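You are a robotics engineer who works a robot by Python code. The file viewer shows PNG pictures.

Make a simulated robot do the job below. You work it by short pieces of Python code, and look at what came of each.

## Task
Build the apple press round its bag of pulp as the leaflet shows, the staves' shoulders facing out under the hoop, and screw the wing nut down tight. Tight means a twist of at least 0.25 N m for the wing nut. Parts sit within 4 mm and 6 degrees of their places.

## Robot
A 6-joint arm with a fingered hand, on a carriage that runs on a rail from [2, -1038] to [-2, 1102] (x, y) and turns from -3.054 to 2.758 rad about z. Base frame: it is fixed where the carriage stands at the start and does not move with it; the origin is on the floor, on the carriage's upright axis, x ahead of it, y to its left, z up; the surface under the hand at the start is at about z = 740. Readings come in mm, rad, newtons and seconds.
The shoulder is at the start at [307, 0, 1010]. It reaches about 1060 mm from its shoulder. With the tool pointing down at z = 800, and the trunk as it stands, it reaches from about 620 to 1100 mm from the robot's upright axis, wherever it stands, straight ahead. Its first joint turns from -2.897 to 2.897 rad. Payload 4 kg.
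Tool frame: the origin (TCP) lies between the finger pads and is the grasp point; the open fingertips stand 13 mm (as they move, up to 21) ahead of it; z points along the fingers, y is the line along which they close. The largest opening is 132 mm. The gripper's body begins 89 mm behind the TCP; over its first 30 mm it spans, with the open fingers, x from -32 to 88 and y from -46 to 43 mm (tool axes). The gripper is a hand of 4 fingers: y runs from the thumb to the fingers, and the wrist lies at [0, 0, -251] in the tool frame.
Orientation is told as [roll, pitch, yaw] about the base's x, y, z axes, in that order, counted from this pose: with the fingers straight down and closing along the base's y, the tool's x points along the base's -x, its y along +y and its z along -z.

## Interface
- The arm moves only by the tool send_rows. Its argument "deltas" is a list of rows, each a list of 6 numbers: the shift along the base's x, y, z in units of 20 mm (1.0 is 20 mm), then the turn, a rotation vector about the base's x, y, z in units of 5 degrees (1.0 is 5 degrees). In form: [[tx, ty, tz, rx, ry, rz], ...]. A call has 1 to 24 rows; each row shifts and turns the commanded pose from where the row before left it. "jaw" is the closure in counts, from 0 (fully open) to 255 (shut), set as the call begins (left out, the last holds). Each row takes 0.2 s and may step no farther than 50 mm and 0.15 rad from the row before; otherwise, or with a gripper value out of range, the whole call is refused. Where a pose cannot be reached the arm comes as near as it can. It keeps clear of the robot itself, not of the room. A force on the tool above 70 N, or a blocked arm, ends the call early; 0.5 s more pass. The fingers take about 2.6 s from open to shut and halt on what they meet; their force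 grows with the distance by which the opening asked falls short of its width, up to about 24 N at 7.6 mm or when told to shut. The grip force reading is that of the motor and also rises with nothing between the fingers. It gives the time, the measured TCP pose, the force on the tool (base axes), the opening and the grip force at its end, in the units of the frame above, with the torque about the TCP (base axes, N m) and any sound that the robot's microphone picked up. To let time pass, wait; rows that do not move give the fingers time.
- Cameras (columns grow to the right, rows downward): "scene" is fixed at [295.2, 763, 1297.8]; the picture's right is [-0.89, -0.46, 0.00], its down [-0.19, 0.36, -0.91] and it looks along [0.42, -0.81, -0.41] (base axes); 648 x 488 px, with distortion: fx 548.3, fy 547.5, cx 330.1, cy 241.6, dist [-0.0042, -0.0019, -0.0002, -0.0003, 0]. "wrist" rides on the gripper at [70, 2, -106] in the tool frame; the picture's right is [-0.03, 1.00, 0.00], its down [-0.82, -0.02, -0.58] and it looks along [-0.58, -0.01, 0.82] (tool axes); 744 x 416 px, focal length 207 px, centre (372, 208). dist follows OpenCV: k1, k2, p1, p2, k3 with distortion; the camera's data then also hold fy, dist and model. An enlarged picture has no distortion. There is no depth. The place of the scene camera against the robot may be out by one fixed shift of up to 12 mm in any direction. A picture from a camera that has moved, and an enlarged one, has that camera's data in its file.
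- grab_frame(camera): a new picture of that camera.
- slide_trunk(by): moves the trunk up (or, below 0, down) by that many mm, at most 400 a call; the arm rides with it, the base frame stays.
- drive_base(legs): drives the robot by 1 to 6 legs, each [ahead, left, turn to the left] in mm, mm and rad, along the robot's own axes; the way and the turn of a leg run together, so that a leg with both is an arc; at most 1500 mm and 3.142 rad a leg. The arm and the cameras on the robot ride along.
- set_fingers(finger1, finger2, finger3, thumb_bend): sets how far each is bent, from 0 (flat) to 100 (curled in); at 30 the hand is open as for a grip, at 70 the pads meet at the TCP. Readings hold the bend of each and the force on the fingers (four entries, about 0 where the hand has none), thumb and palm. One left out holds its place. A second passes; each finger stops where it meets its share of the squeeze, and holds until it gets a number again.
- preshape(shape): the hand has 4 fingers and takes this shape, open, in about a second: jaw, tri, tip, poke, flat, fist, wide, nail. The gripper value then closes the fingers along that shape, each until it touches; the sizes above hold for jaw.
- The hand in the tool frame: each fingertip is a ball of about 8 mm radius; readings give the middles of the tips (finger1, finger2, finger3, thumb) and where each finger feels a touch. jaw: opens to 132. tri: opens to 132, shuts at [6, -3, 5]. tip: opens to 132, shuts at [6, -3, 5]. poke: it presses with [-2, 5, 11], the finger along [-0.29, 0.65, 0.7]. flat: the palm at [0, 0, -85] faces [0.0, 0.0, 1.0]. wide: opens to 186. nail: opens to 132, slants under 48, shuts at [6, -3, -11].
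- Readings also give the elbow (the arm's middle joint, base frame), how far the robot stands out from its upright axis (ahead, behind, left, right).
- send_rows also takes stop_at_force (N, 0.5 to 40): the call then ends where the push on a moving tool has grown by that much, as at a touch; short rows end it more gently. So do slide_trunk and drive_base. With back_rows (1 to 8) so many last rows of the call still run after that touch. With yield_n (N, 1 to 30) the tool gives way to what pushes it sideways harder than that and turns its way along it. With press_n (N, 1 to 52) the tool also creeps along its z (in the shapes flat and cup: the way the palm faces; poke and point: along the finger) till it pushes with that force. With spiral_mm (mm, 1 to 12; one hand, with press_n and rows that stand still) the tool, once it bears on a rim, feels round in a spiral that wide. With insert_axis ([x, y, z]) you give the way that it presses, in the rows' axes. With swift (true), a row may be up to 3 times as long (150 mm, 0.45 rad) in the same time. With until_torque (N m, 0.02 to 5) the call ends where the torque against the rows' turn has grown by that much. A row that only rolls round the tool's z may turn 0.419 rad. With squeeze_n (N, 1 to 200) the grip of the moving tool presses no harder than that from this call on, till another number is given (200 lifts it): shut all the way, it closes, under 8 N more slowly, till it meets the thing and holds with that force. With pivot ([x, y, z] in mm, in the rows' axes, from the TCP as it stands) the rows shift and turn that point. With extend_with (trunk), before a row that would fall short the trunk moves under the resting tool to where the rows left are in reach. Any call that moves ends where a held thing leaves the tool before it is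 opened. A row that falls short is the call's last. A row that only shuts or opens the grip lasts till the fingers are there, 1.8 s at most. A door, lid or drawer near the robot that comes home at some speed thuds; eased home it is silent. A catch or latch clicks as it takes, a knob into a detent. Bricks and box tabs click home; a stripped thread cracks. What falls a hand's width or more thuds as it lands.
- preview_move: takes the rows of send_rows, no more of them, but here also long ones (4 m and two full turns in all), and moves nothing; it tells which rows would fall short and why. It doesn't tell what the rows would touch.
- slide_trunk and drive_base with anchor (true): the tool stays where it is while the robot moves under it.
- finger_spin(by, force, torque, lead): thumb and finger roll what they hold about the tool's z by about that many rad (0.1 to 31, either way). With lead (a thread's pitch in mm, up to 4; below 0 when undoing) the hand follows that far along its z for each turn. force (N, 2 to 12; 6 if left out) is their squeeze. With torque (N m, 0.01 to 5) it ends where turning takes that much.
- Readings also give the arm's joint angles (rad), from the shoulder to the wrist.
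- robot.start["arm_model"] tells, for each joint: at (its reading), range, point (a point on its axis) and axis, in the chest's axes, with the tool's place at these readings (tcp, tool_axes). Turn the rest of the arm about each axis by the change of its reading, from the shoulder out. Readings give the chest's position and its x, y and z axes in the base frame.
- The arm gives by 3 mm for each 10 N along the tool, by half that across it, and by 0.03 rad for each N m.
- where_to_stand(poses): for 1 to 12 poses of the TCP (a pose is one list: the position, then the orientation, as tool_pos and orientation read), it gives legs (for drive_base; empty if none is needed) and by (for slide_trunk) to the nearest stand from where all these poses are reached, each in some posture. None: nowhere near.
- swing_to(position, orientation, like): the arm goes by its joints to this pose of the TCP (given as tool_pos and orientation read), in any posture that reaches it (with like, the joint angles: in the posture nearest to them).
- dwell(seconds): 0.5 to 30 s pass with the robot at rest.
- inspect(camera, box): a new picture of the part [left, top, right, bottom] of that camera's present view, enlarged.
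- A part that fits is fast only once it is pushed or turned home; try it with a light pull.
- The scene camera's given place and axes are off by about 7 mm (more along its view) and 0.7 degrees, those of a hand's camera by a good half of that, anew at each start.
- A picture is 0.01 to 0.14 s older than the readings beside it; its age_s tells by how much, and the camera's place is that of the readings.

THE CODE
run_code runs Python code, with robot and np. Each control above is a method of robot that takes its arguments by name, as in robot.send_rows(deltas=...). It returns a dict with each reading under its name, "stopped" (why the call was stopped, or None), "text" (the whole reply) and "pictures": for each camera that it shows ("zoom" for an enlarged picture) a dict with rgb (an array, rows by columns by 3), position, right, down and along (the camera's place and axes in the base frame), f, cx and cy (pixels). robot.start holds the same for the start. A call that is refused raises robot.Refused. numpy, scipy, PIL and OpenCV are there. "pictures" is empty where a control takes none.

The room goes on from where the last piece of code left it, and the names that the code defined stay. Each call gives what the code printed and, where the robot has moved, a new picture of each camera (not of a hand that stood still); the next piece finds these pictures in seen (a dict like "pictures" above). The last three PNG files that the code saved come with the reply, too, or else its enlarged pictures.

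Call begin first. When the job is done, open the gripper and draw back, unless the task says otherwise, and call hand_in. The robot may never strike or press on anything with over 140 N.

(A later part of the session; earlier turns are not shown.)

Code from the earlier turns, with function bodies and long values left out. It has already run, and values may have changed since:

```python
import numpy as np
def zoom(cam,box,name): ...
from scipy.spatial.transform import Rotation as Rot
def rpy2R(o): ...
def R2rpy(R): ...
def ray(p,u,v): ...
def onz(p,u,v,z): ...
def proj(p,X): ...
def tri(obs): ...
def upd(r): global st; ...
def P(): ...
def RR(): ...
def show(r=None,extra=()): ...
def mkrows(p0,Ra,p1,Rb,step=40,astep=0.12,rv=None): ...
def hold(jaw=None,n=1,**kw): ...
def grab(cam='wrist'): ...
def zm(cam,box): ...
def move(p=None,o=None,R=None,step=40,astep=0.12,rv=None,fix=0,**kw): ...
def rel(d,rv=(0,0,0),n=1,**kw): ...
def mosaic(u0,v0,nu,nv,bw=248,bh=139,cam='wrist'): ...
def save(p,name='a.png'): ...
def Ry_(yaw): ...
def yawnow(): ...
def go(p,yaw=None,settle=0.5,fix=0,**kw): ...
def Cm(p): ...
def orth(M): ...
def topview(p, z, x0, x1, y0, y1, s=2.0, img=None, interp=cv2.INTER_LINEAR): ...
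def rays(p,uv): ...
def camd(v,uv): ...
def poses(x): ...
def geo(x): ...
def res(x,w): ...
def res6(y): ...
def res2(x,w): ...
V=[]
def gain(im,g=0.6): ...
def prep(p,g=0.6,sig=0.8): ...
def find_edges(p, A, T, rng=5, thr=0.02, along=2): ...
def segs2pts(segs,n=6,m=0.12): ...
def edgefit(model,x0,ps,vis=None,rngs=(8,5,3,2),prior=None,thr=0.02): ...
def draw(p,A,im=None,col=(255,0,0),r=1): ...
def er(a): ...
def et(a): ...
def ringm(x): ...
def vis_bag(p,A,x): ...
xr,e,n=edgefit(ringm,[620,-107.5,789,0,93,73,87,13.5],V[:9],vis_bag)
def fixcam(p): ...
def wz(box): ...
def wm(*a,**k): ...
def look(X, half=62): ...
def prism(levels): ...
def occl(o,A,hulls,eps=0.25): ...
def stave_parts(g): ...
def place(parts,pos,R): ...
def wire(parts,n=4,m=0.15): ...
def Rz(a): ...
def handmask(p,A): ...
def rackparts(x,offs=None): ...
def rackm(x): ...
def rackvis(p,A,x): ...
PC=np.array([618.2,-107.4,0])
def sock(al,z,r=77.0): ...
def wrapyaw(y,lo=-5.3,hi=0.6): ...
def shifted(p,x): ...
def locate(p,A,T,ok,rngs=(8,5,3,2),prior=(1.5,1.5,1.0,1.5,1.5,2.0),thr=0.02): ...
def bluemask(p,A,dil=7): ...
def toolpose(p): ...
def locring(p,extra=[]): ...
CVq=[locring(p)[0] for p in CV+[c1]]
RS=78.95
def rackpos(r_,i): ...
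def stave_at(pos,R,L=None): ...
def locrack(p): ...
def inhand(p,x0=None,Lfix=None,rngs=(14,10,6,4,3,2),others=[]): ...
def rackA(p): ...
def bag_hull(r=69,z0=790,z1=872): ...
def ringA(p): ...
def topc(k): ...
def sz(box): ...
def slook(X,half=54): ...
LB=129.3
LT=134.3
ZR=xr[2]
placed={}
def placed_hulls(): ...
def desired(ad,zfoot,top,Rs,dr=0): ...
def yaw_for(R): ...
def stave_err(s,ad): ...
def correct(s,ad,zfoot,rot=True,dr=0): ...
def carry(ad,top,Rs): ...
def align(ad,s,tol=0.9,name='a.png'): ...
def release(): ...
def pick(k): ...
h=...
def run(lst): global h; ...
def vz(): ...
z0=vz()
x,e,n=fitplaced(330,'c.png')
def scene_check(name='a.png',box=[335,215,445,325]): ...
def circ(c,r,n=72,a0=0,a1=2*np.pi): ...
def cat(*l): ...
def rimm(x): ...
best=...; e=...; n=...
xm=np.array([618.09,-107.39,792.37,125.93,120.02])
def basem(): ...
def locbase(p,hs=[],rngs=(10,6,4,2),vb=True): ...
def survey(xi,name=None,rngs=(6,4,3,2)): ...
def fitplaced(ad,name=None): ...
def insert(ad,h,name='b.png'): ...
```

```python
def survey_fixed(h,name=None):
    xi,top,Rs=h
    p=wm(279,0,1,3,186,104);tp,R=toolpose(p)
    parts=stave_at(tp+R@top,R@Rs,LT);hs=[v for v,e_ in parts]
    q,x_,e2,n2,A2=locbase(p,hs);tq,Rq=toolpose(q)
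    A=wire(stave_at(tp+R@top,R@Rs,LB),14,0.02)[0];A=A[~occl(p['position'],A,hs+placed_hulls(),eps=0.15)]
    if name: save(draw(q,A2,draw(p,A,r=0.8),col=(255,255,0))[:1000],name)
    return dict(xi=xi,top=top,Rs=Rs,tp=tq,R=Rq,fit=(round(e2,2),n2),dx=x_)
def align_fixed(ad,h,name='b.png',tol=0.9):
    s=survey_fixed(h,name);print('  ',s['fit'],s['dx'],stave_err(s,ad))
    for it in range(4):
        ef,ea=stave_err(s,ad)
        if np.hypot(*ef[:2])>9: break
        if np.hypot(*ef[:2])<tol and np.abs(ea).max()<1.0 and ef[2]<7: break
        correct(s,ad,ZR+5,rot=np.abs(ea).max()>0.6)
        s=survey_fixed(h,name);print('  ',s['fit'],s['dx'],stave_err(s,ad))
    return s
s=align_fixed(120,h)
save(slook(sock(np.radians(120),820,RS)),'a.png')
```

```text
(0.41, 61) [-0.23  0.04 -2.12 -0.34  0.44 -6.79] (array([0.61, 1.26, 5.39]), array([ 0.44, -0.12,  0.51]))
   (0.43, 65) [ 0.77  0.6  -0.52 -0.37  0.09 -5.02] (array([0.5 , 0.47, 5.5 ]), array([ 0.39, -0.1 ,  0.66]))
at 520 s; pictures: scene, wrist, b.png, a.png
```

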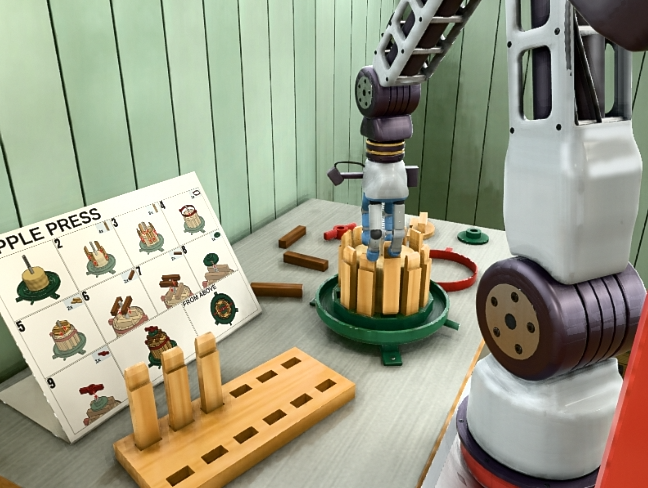

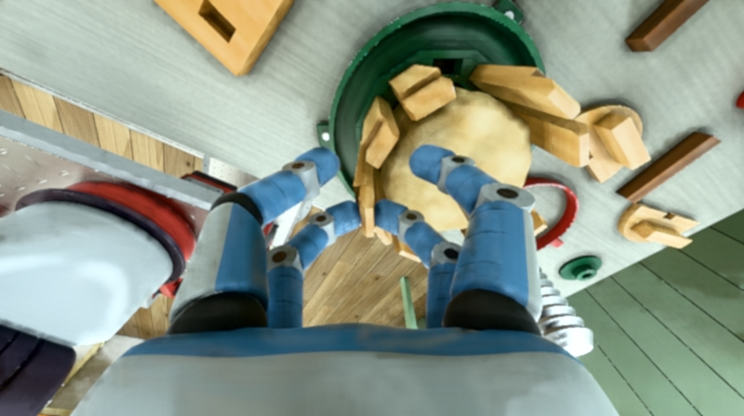

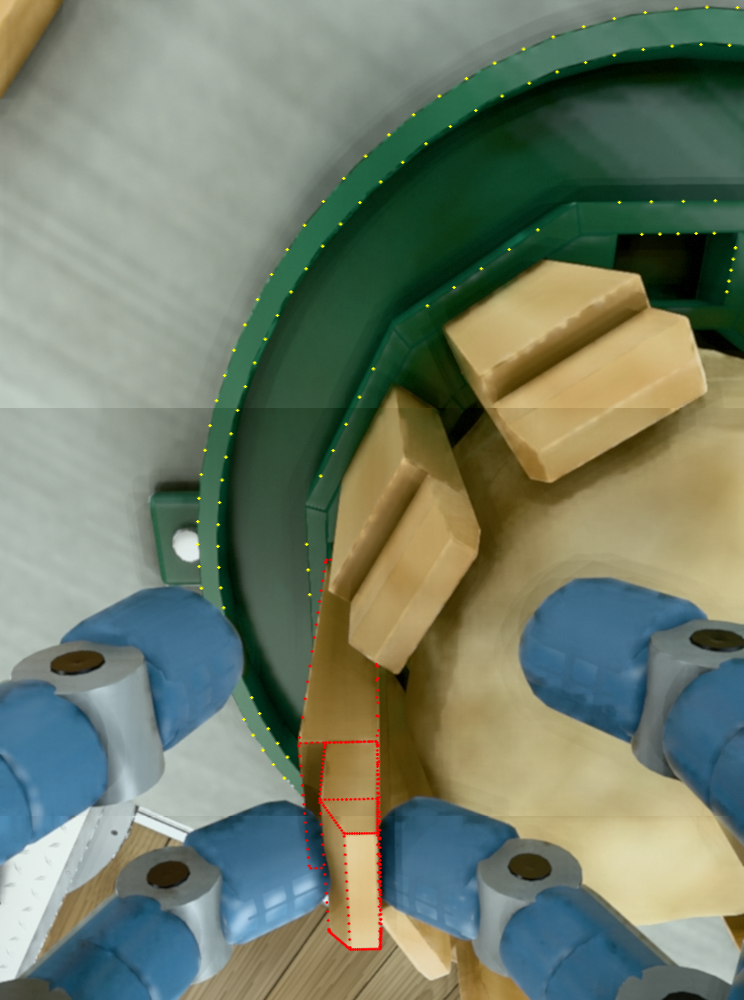

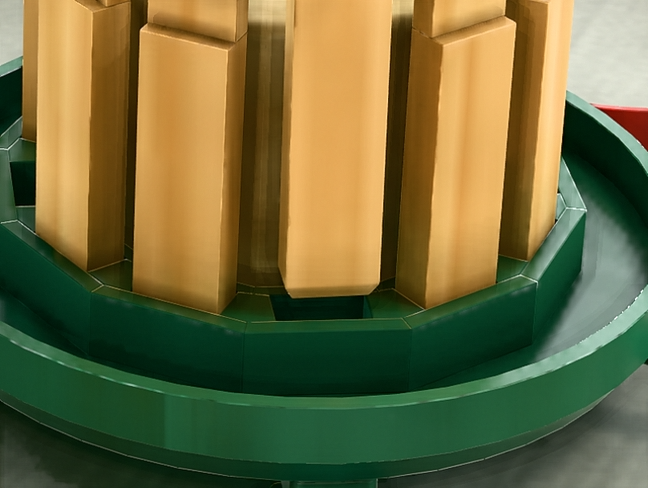

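```python
al=np.radians(120);rel(-1.6*et(al)-0.4*er(al));upd(robot.dwell(seconds=0.5))
s=survey_fixed(h,'b.png');print(s['fit'],s['dx'],stave_err(s,120))
save(slook(sock(np.radians(120),820,RS)),'a.png')
def finish(ad,s):
    ef,ea=stave_err(s,ad);z0=vz()
    r=rel([0,0,-32],n=16,stop_at_force=4);show()
    sunk=z0-vz()-ef[2];print(' sunk',round(sunk,1))
    if sunk<19.5: return False
    release();upd(robot.dwell(seconds=0.5))
    x,e,n=fitplaced(ad,'c.png');print(' placed',x,round(e,2),n);placed[ad]=910.5
    return True
print(finish(120,s))
```

```text
(0.35, 65) [ 1.99  0.12 -0.1  -0.51 -0.41 -5.82] (array([-0.95, -0.93,  4.07]), array([ 0.48, -0.11,  0.6 ]))
t 524.9 pos [596.0, -31.9, 900.2] ori [-0.002, -0.01, -2.6] F [-0.3, -0.7, 0.7] T [0.01, 0.0, 0.04] w 42.0 gf 5.6 stop stopped in row 16: the force on the tool changed by as much as was asked; the commanded pose now lies on the row's line, as far along as the tool got
 sunk 24.1
t 526.1 pos [596.1, -32.0, 900.4] ori [-0.002, -0.01, -2.6] F [-0.5, -1.0, -0.3] T [0.0, 0.01, 0.0] w 42.0 gf 0.1 stop None ('fingertips', [[17.8, 34.1, 4.9], [-17.7, 17.8, 5.5], [-17.7, -17.6, 5.7], [18.0, -23.1, 4.6]]) ('finger forces', [0.1, 0.1, 0.1, 0.0, 0.1, 0.0])
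 placed [909.62  -0.24  -0.18  -0.64] 0.15 103
True
at 528 s; pictures: scene, wrist, b.png, a.png, c.png
```

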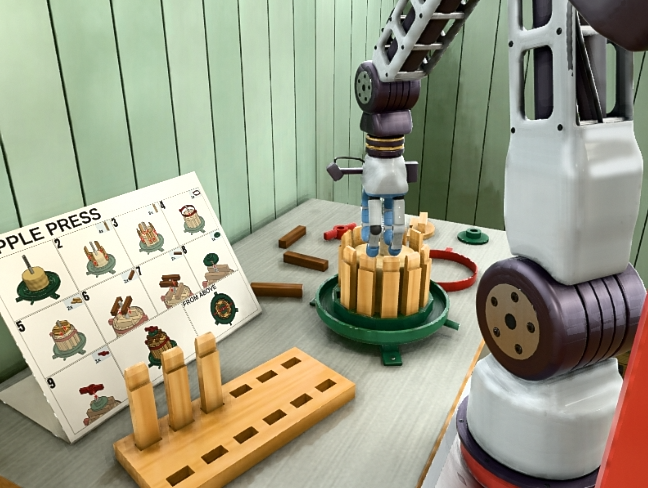

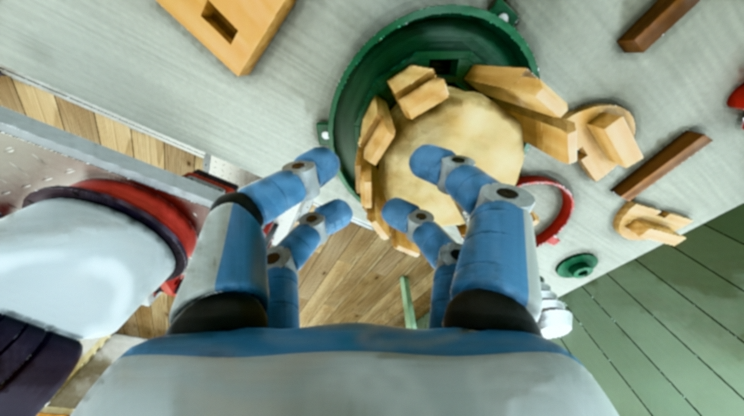

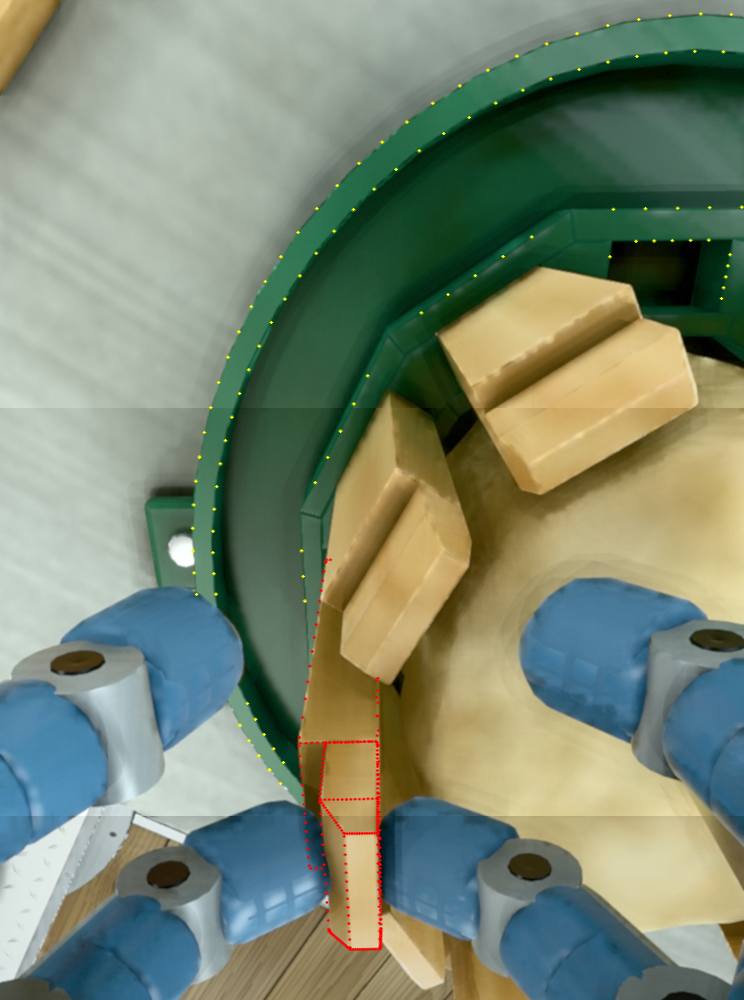

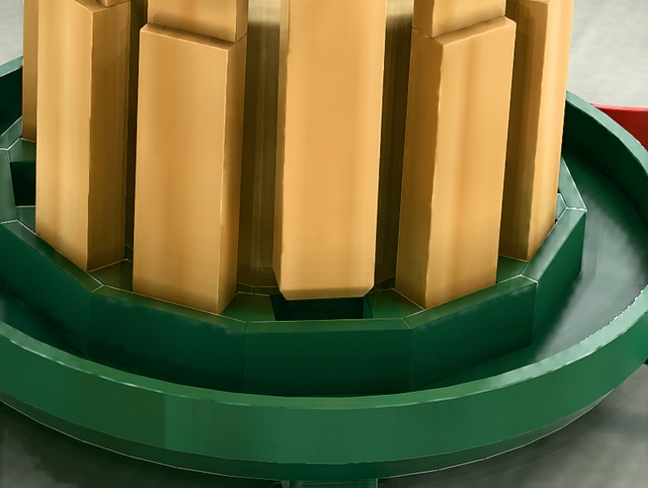

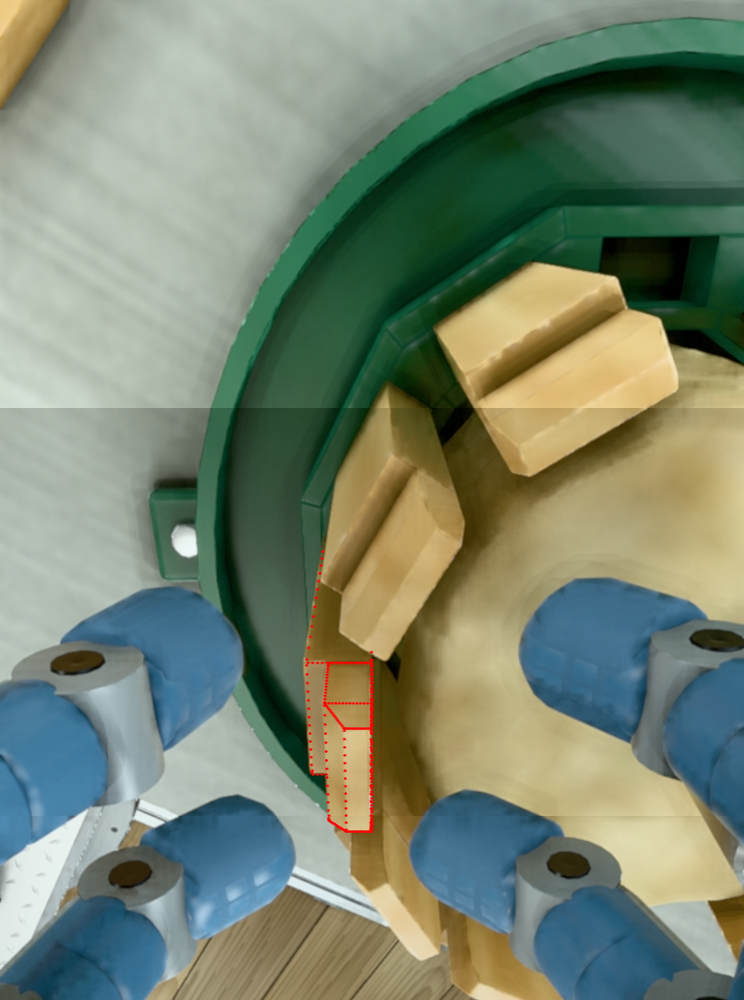

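```python
def insert(ad,h,name='b.png'):
    xi,top,Rs=h
    pd,Rd=desired(ad,ZR+14,top,Rs,1.5);yw=yaw_for(Rd)
    go(np.r_[P()[:2],1160],settle=0)
    go(np.r_[pd[:2],1160],yw,settle=0,step=30,astep=0.12)
    go(np.r_[pd[:2],1075],yw,settle=0.5)
    p=wm(279,100,1,2,186,104)
    xi2,e,n,(top2,Rs2),A=inhand(p,xi,LB,(5,4,3,2));print(' in hand above',xi2,round(e,2),n)
    xi=(np.array(xi)+xi2)/2;top=(top+top2)/2;Rs=orth(Rs+Rs2);h=(xi,top,Rs)
    pd,Rd=desired(ad,ZR+14,top,Rs,1.5)
    tp,R=toolpose(p);tp=(2*tp+P())/3
    rel(np.r_[pd[:2]-tp[:2],0],Rot.from_matrix(Rd@R.T).as_rotvec(),n=2)
    r=rel([0,0,pd[2]-tp[2]],n=10,stop_at_force=4)
    if r['stopped']: print('STOP on the way down',r['stopped'],P());return False
    upd(robot.dwell(seconds=0.5))
    s=align_fixed(ad,h,name)
    ef,ea=stave_err(s,ad)
    if np.hypot(*ef[:2])>1.6: print('not aligned');return False
    return finish(ad,s)
run((((1,3),210),((1,4),30)))
```

```text
pick err [ 2.25  0.13 -0.28] 0.39 153
 pick err [ 0.3   0.08 -0.3 ] 0.45 163
 grip [0.0, 6.2, 6.2, 0.0, 0.0, 0.0] [[-17.8, 10.3, 3.0], [-17.6, -10.0, 2.6]]
 in hand [-17.25   0.26   3.06  -0.51   0.01   0.26 129.3 ] 0.21 106
 in hand above [-17.34   0.25   3.     0.1   -0.47   1.18 129.3 ] 0.23 94
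   (0.24, 60) [-0.14  0.8  -1.37  0.19  0.11 -0.  ] (array([-0.86,  3.67, 10.2 ]), array([-0.02, -0.05, -0.07]))
   (0.35, 60) [ 0.3  -0.23 -1.98  0.33  0.33  0.04] (array([ 0.54, -1.15,  4.86]), array([ 0.02, -0.04, -0.07]))
   (0.37, 62) [ 0.63  0.47 -1.81  0.86  6.16  0.18] (array([0.49, 0.02, 5.54]), array([-0.13, -0.34, -0.08]))
t 562.3 pos [542.6, -131.2, 902.0] ori [-0.005, 0.002, -1.035] F [0.3, -0.2, 1.0] T [-0.02, 0.02, 0.02] w 42.0 gf 6.6 stop stopped in row 16: the force on the tool changed by as much as was asked; the commanded pose now lies on the row's line, as far along as the tool got
 sunk 23.1
t 563.5 pos [542.6, -131.2, 901.7] ori [-0.005, 0.002, -1.035] F [-0.8, 0.0, -0.2] T [-0.02, 0.01, -0.02] w 42.0 gf 0.2 stop None ('fingertips', [[17.8, 34.1, 4.9], [-17.1, 18.3, 5.8], [-18.2, -17.9, 4.4], [18.0, -23.1, 4.6]]) ('finger forces', [0.0, 0.1, 0.0, 0.1, 0.1, 0.0])
 placed [911.33   0.12  -0.17  -0.29] 0.33 102
210 True
 pick err [ 0.42  1.05 -0.13] 0.38 167
 pick err [-0.32 -0.06 -1.07] 0.65 156
 grip [0.0, 6.3, 6.3, 0.0, 0.0, 0.0] [[-18.1, 10.0, 3.9], [-18.4, -9.9, 3.1]]
 in hand [-17.96  -0.04   2.39  -0.78   0.43   0.62 129.3 ] 0.43 100
 in hand above [-18.78  -0.21   3.54  -1.2    0.14   0.52 129.3 ] 0.38 103
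   (0.26, 72) [ 0.09  0.23  1.61 -1.01 -0.03 -1.88] (array([ 0.94, -1.78, 12.52]), array([-0.24,  0.17, -0.15]))
   (0.32, 69) [-0.29 -0.69  0.22 -1.06  0.28  0.83] (array([-1.11,  0.52,  5.4 ]), array([-0.13,  0.21, -0.09]))
   (0.37, 75) [ 0.92  1.03 -0.37 -0.42  0.09 -0.34] (array([-0.02,  0.51,  5.27]), array([-0.22,  0.24, -0.09]))
t 601.0 pos [694.1, -84.7, 901.2] ori [-0.014, -0.003, 2.103] F [0.0, 0.5, -0.9] T [-0.03, 0.0, 0.0] w 42.0 gf 6.5 stop stopped in row 16: the force on the tool changed by as much as was asked; the commanded pose now lies on the row's line, as far along as the tool got
 sunk 22.1
t 602.2 pos [694.1, -84.7, 901.4] ori [-0.014, -0.003, 2.103] F [-0.2, 0.0, 0.7] T [0.0, 0.01, 0.03] w 42.0 gf 0.1 stop None ('fingertips', [[17.8, 34.1, 4.9], [-17.5, 18.4, 4.5], [-17.6, -17.9, 4.8], [18.0, -23.1, 4.6]]) ('finger forces', [0.0, 0.0, 0.0, 0.1, 0.0, 0.0])
 placed [910.95  -0.18  -0.37  -1.1 ] 0.21 97
30 True
at 605 s; pictures: scene, wrist, a.png, b.png, c.png
```

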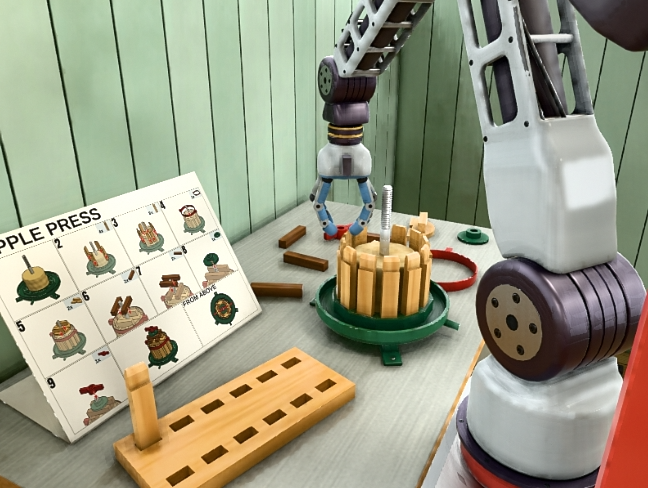

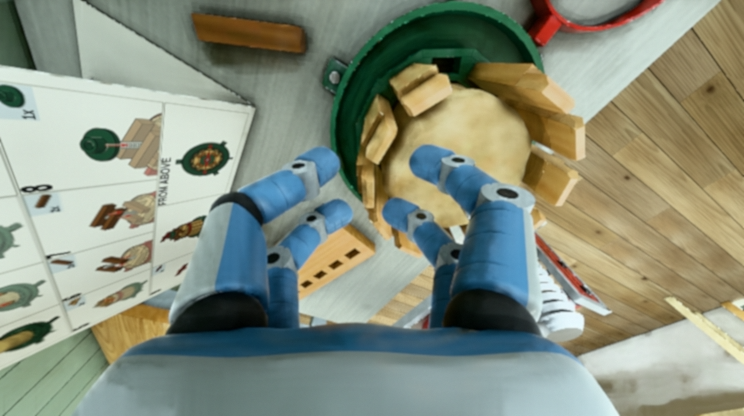

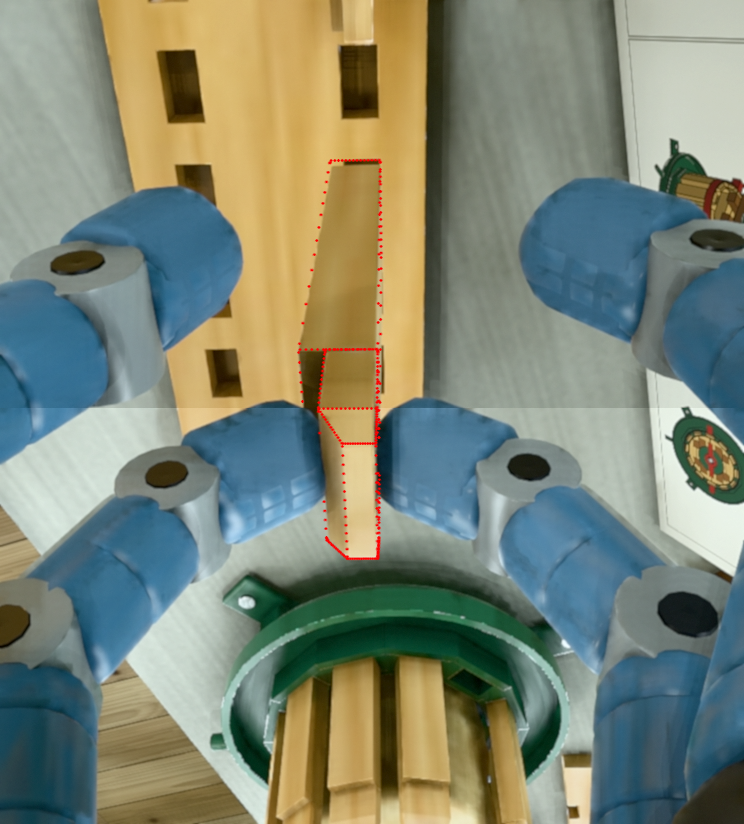

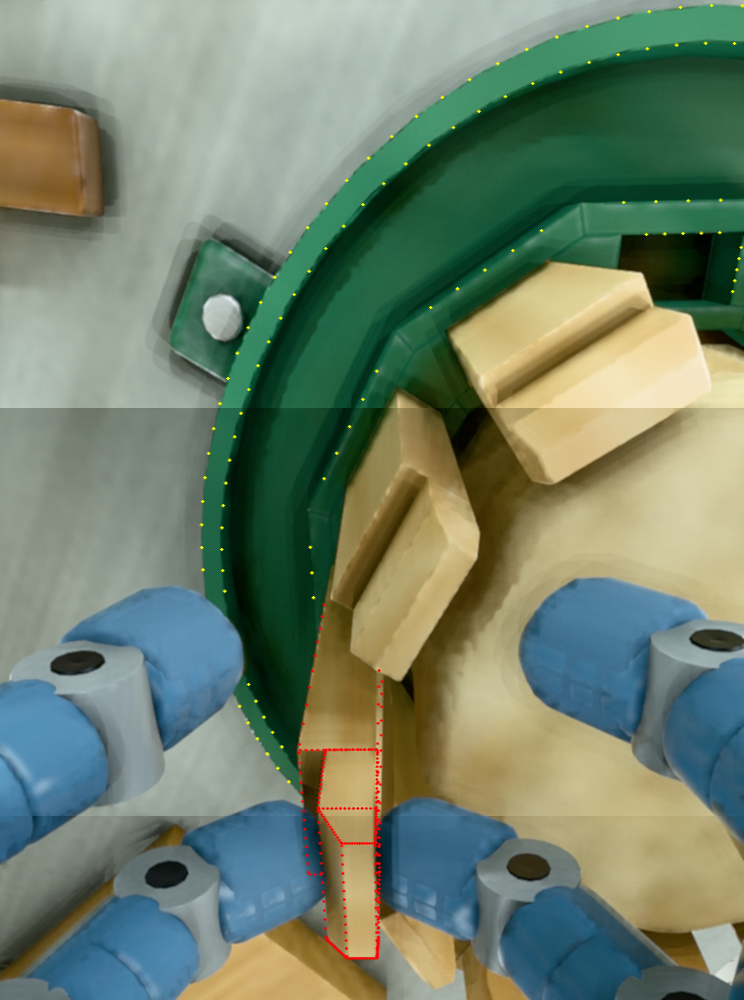

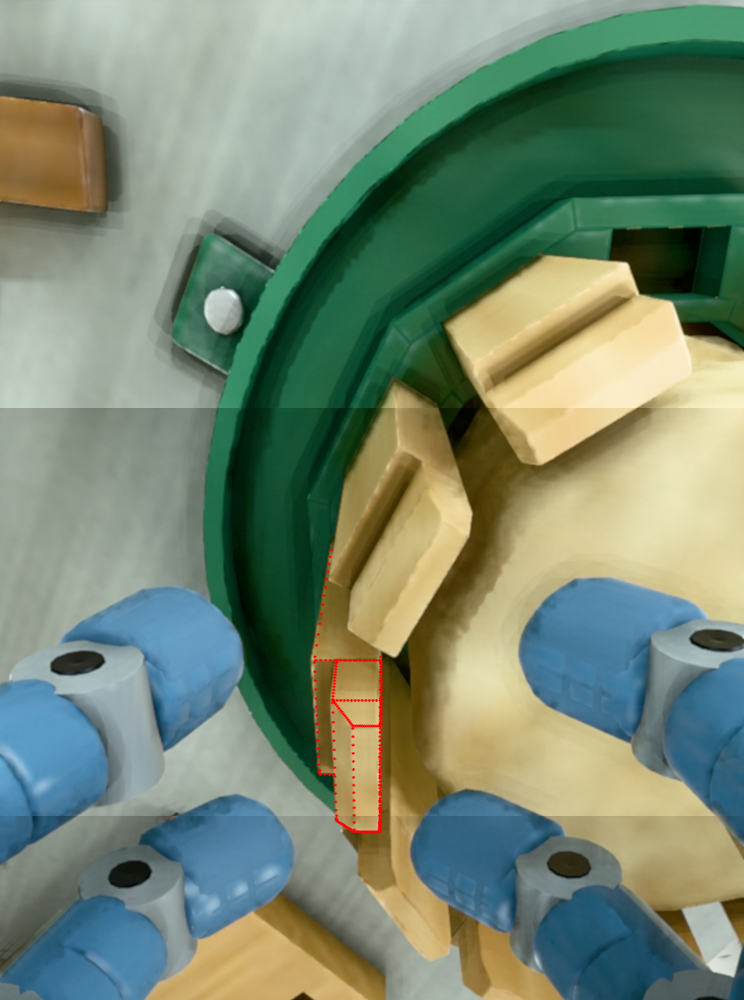

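```python
run((((1,5),300),))
if 300 in placed:
    rel([0,0,120],n=4);upd(robot.dwell(seconds=0.5));scene_check('a.png')
```

```text
pick err [-0.07 -1.12  1.81] 0.44 89
 pick err [-0.12  0.03 -0.54] 0.55 91
 grip [0.1, 7.0, 7.0, 0.0, 0.1, 0.1] [[-18.2, 10.5, 3.3], [-18.5, -9.8, 2.8]]
 in hand [-17.73   0.2    2.39  -0.57   0.31   0.34 129.3 ] 0.33 105
 in hand above [-19.21  -0.02   4.25  -0.11   0.25   0.06 129.3 ] 0.46 106
   (0.35, 66) [ 0.74  0.2  -1.15  0.43 -0.72 -0.36] (array([ 4.86, -2.96, 12.61]), array([-0.14,  0.18, -0.23]))
   (0.38, 55) [-0.35 -0.46 -1.04  0.38 -4.97  0.42] (array([-0.37,  0.9 ,  4.05]), array([ 0.57,  0.2 , -0.13]))
   (0.46, 68) [-0.61 -1.17 -2.4   0.4  -1.44 -0.26] (array([-1.37,  0.88,  5.14]), array([ 0.48,  0.3 , -0.14]))
   (0.37, 60) [-0.71 -0.68 -0.73  0.37 -0.36  0.4 ] (array([ 1.05, -0.22,  4.67]), array([ 0.4 ,  0.24, -0.18]))
   (0.38, 55) [-0.89 -0.62 -1.19  0.28 -0.32  0.46] (array([ 0.16, -0.15,  4.7 ]), array([ 0.32,  0.3 , -0.25]))
t 643.5 pos [640.9, -183.4, 901.0] ori [-0.002, -0.011, 0.524] F [-0.2, 0.1, 1.1] T [0.01, -0.08, 0.03] w 42.0 gf 8.0 stop stopped in row 16: the force on the tool changed by as much as was asked; the commanded pose now lies on the row's line, as far along as the tool got
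 sunk 23.7
t 644.6 pos [640.8, -183.4, 900.6] ori [-0.002, -0.011, 0.524] F [0.7, -0.1, -0.2] T [0.0, 0.04, -0.02] w 42.0 gf 0.1 stop None ('fingertips', [[17.8, 34.1, 4.9], [-18.1, 17.3, 5.0], [-18.3, -18.4, 5.1], [18.0, -23.1, 4.6]]) ('finger forces', [0.0, 0.0, 0.1, 0.0, 0.0, 0.0])
 placed [911.12   0.3   -0.21  -0.2 ] 0.26 116
300 True
at 649 s; pictures: scene, wrist, b.png, c.png, a.png
```

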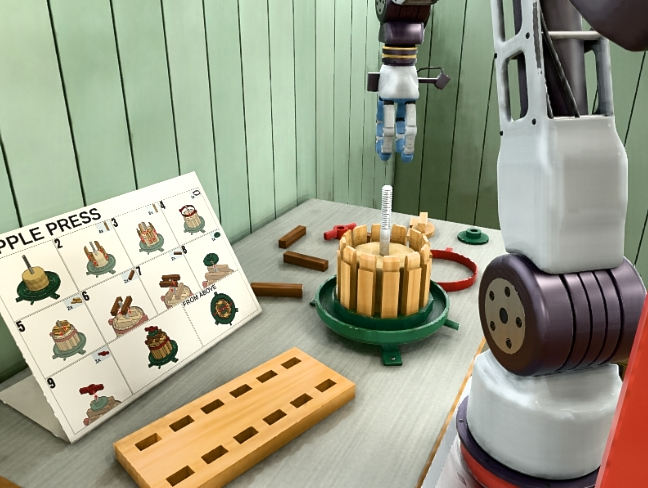

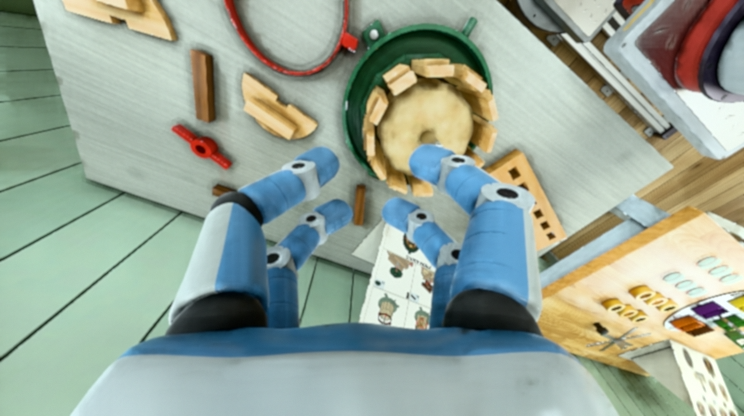

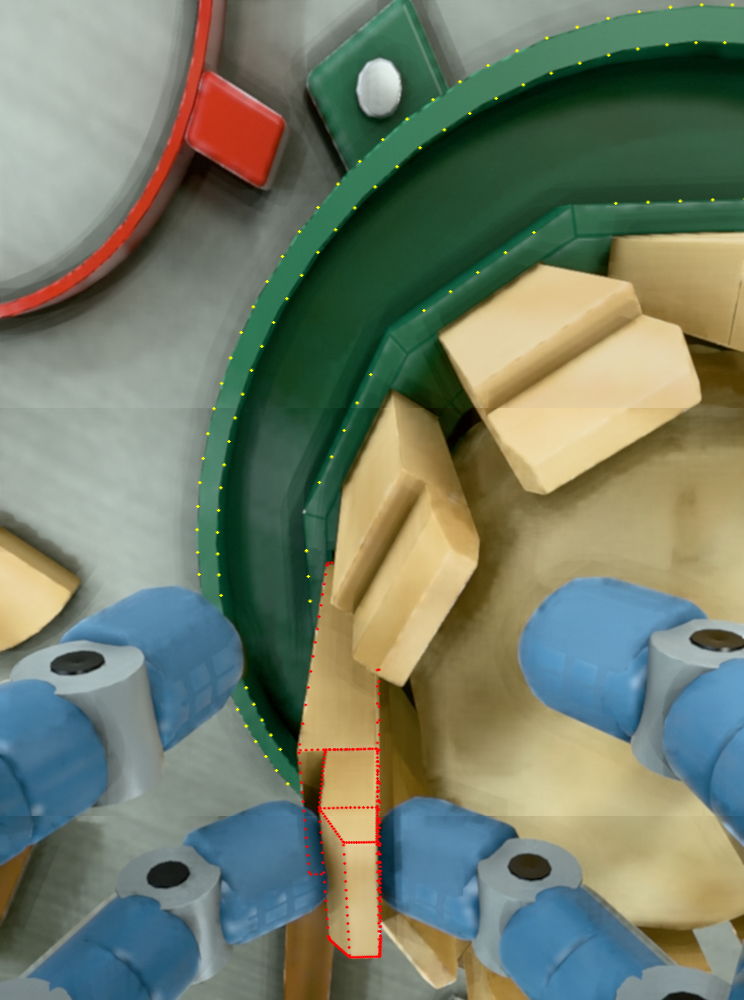

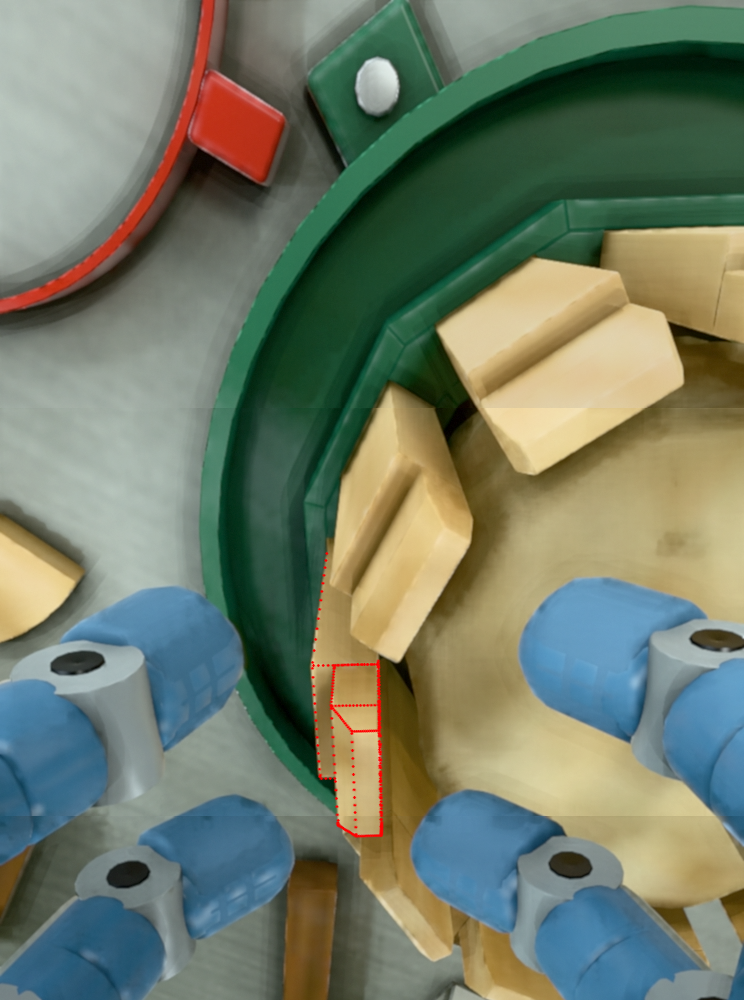

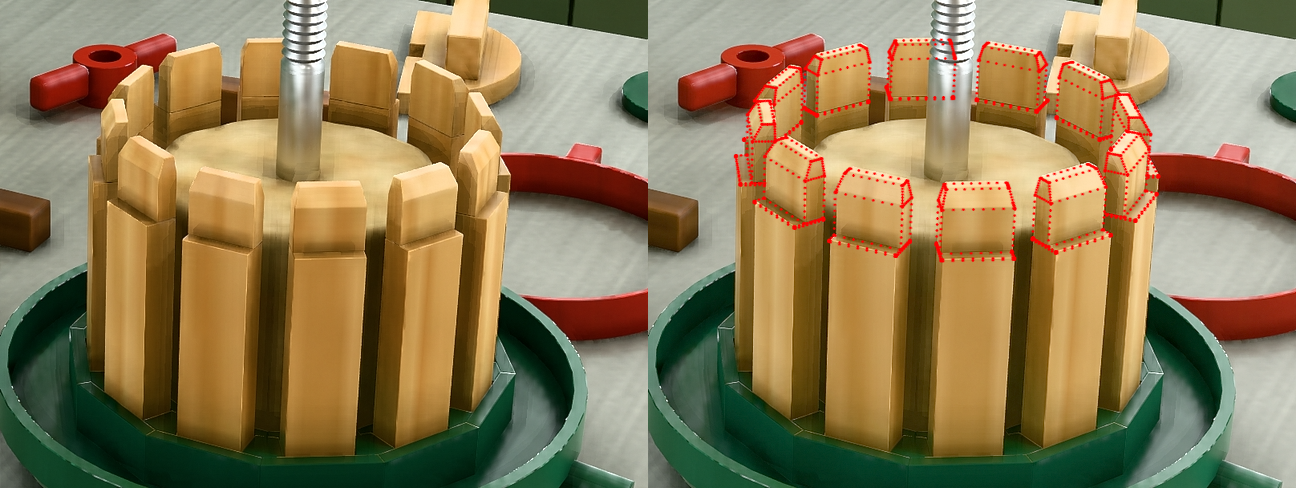

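```python
hold(120)
go([700,60,1100],-1.0,settle=0)
r=upd(robot.drive_base(legs=[[0,-195,0]]));show(extra=['robot x, y, heading'])
HV=[]
go([640,-350,1060],0,settle=0)
for p_,yw in (([600,-350,930],0),([570,-370,930],-1.57),([570,-370,930],-3.14)):
    go(p_,yw);show();HV.append(wm(126,0,2,2))
save(HV[0],'a.png');save(HV[1],'b.png');save(HV[2],'c.png')
```

```text
t 654.5 pos [700.9, -143.4, 1099.7] ori [-0.003, 0.004, -1.007] F [0.7, 1.5, -0.8] T [-0.02, 0.01, -0.01] w 69.6 gf 0.1 stop None ('robot x, y, heading', [0.6, 7.3, -0.004])
t 659.1 pos [599.6, -349.7, 932.0] ori [-0.007, 0.0, 0.003] F [-0.8, -0.8, 0.7] T [-0.04, 0.03, -0.01] w 69.6 gf 0.1 stop None
t 662.6 pos [569.1, -371.6, 929.9] ori [0.005, -0.004, -1.568] F [0.4, 0.3, 0.3] T [0.02, 0.0, 0.0] w 69.6 gf 0.0 stop None
t 666.1 pos [571.9, -369.3, 930.1] ori [-0.001, 0.008, -3.139] F [0.4, 0.1, -0.3] T [-0.05, -0.04, -0.03] w 69.6 gf 0.1 stop None
at 666 s; pictures: scene, wrist, a.png, b.png, c.png
```

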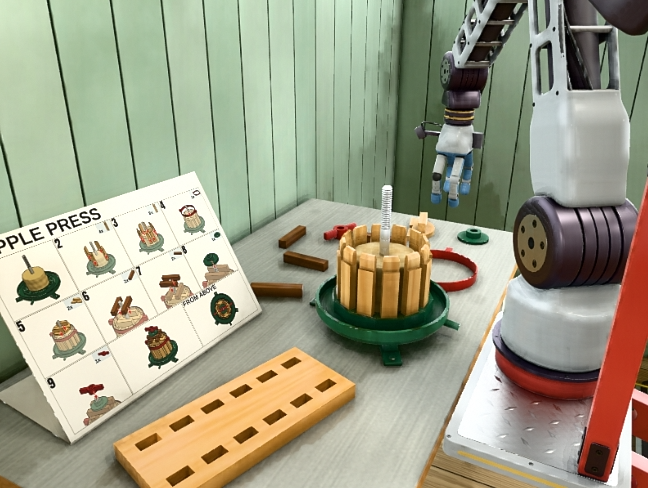

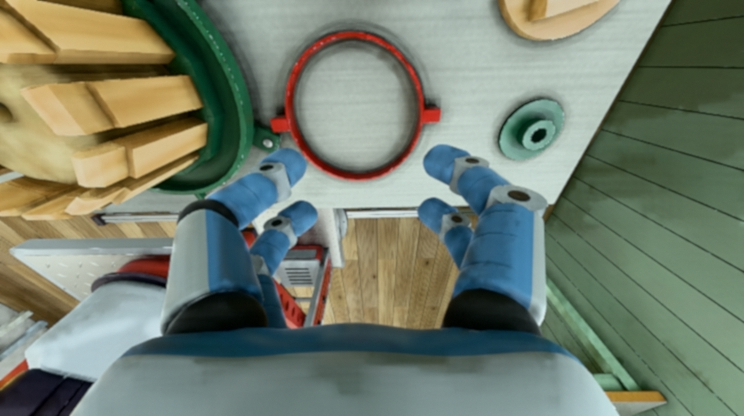

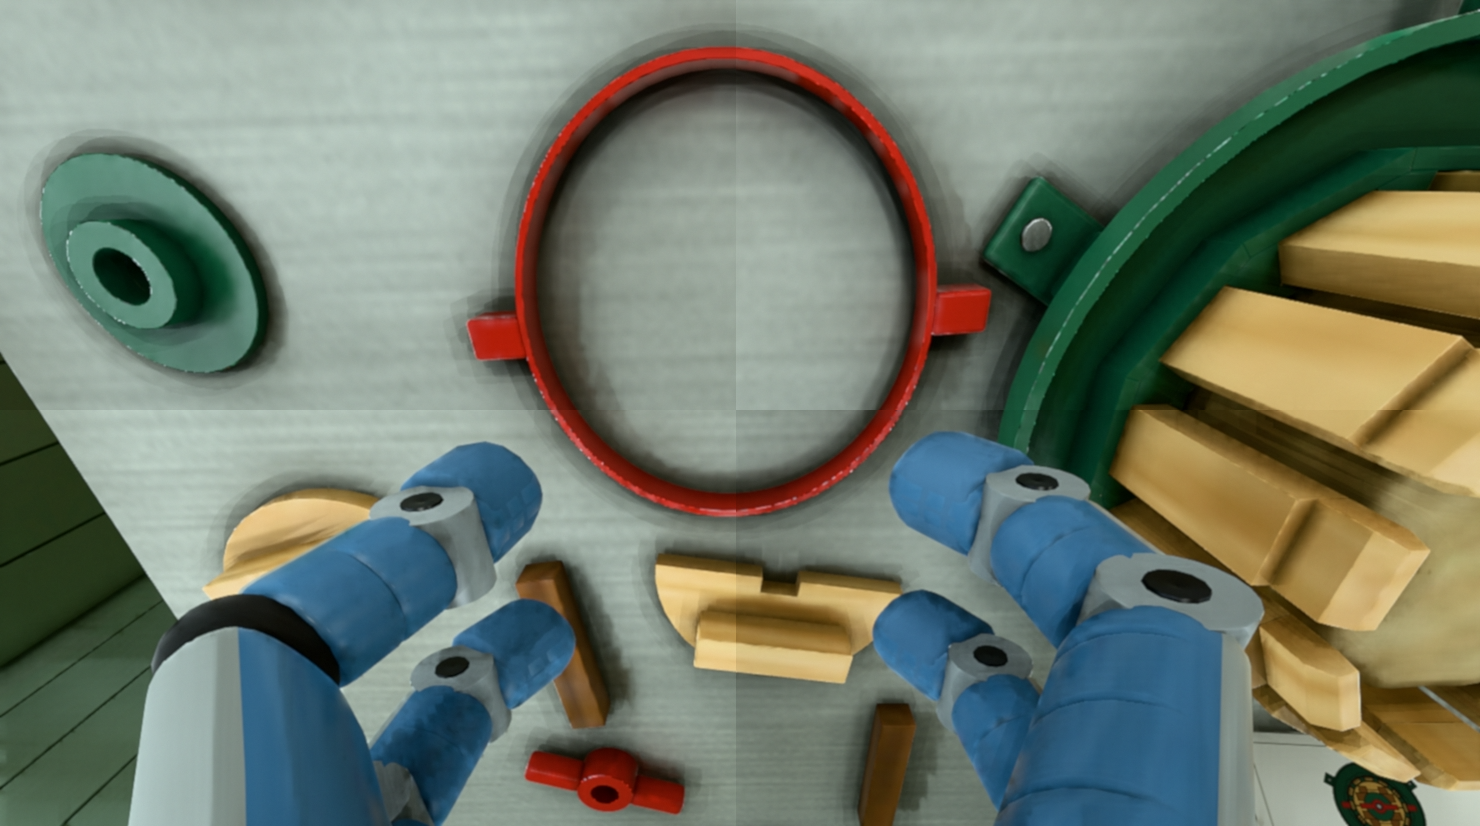

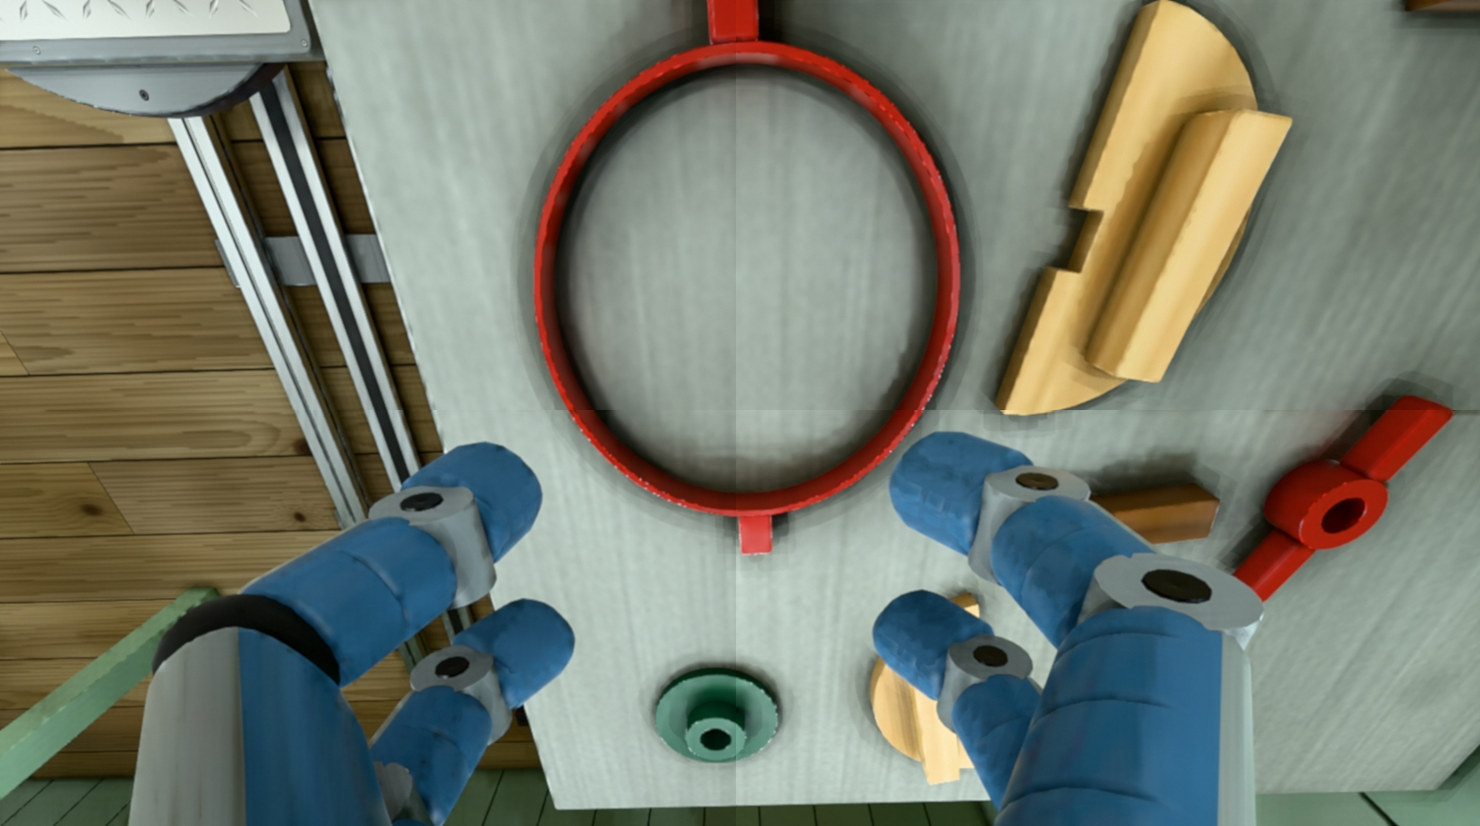

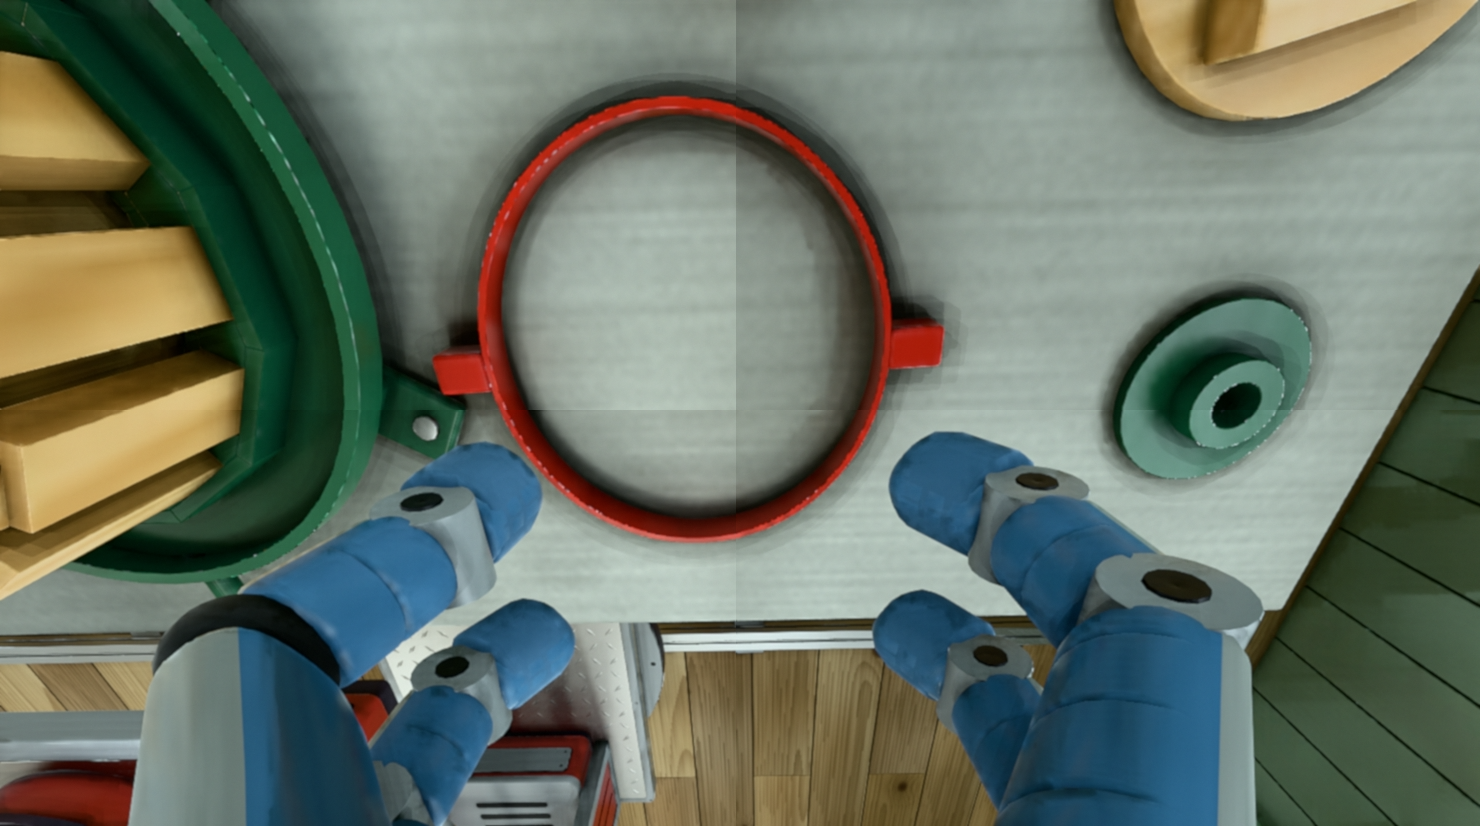

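```python
print('lug outer corners',tri([(HV[0],469,319),(HV[2],941,364)]),tri([(HV[0],477,360),(HV[2],943,323),(HV[1],772,553)]))
print('lug2',tri([(HV[0],990,289),(HV[2],443,394)]),tri([(HV[0],985,332),(HV[2],434,355)]))
ZT=741.0
def hoopm_local(g):
    ri,ro,H,lw,lr,zl=g
    l=[circ([0,0,H],ro,90),circ([0,0,H],ri,90),circ([0,0,0],ri,90),circ([0,0,0],ro,90)]
    for sg in(1,-1):
        q=[np.array(v) for v in((ro*sg,-lw,zl),(lr*sg,-lw,zl),(lr*sg,lw,zl),(ro*sg,lw,zl))]
        l.append(segs2pts([(q[0],q[1]),(q[1],q[2]),(q[2],q[3])],5,0.2))
    return cat(*l)
def hoopvis(p,A,c,R,g):
    ri,ro,H=g[:3];L=(A-c)@R;o=R.T@(p['position']-c);r=np.hypot(L[:,0],L[:,1])
    d=o-L;radial=(d[:,0]*L[:,0]+d[:,1]*L[:,1])/r/np.abs(d[:,2])
    bot=L[:,2]<0.1
    ok=~bot|((r<(ri+ro)/2)&(radial<-0.1))|((r>(ri+ro)/2)&(radial>0.1))
    return ok&bluemask(p,A)
def hoopm(x):
    A,T=hoopm_local(x[3:9]);R=Rz(x[2]);return A@R.T+[x[0],x[1],x[9]],T@R.T
c=(onz(HV[0],469,340,761)+onz(HV[0],990,310,761))/2;print(c)
xh,e,n=edgefit(hoopm,[c[0],c[1],np.pi/2+0.04,84,88,20,9,110,20,ZT],HV+[V[9],V[10],V[11]],lambda p,A,x:hoopvis(p,A,np.array([x[0],x[1],x[9]]),Rz(x[2]),x[3:9]),rngs=(8,6,4,3,2),prior=[5,5,.1,4,4,4,4,4,4,1]);print(xh.round(3).tolist(),e,n)
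A=hoopm(xh)[0];save(draw(HV[0],A[hoopvis(HV[0],A,np.array([xh[0],xh[1],xh[9]]),Rz(xh[2]),xh[3:9])],col=(0,255,255))[:560,420:1050])
save(slook([xh[0],xh[1],750],60),'b.png')
```

```text
lug outer corners (array([ 574.38, -461.53,  757.55]), [0.9364357058707874, 0.9364357058709291]) (array([ 590.78, -460.46,  758.76]), [0.5130447418137869, 0.2922070906113596, 0.5221448411553546])
lug2 (array([ 567.28, -244.45,  761.03]), [0.1428294527630635, 0.14282945276309922]) (array([ 583.28, -243.65,  759.65]), [0.8595217871584288, 0.8595217871585253])
[ 578.53 -352.15  761.  ]
[578.82, -352.156, 1.606, 83.534, 86.406, 21.648, 8.101, 108.064, 20.719, 740.28] 0.3703391082543909 763
at 666 s; pictures: a.png, b.png
```

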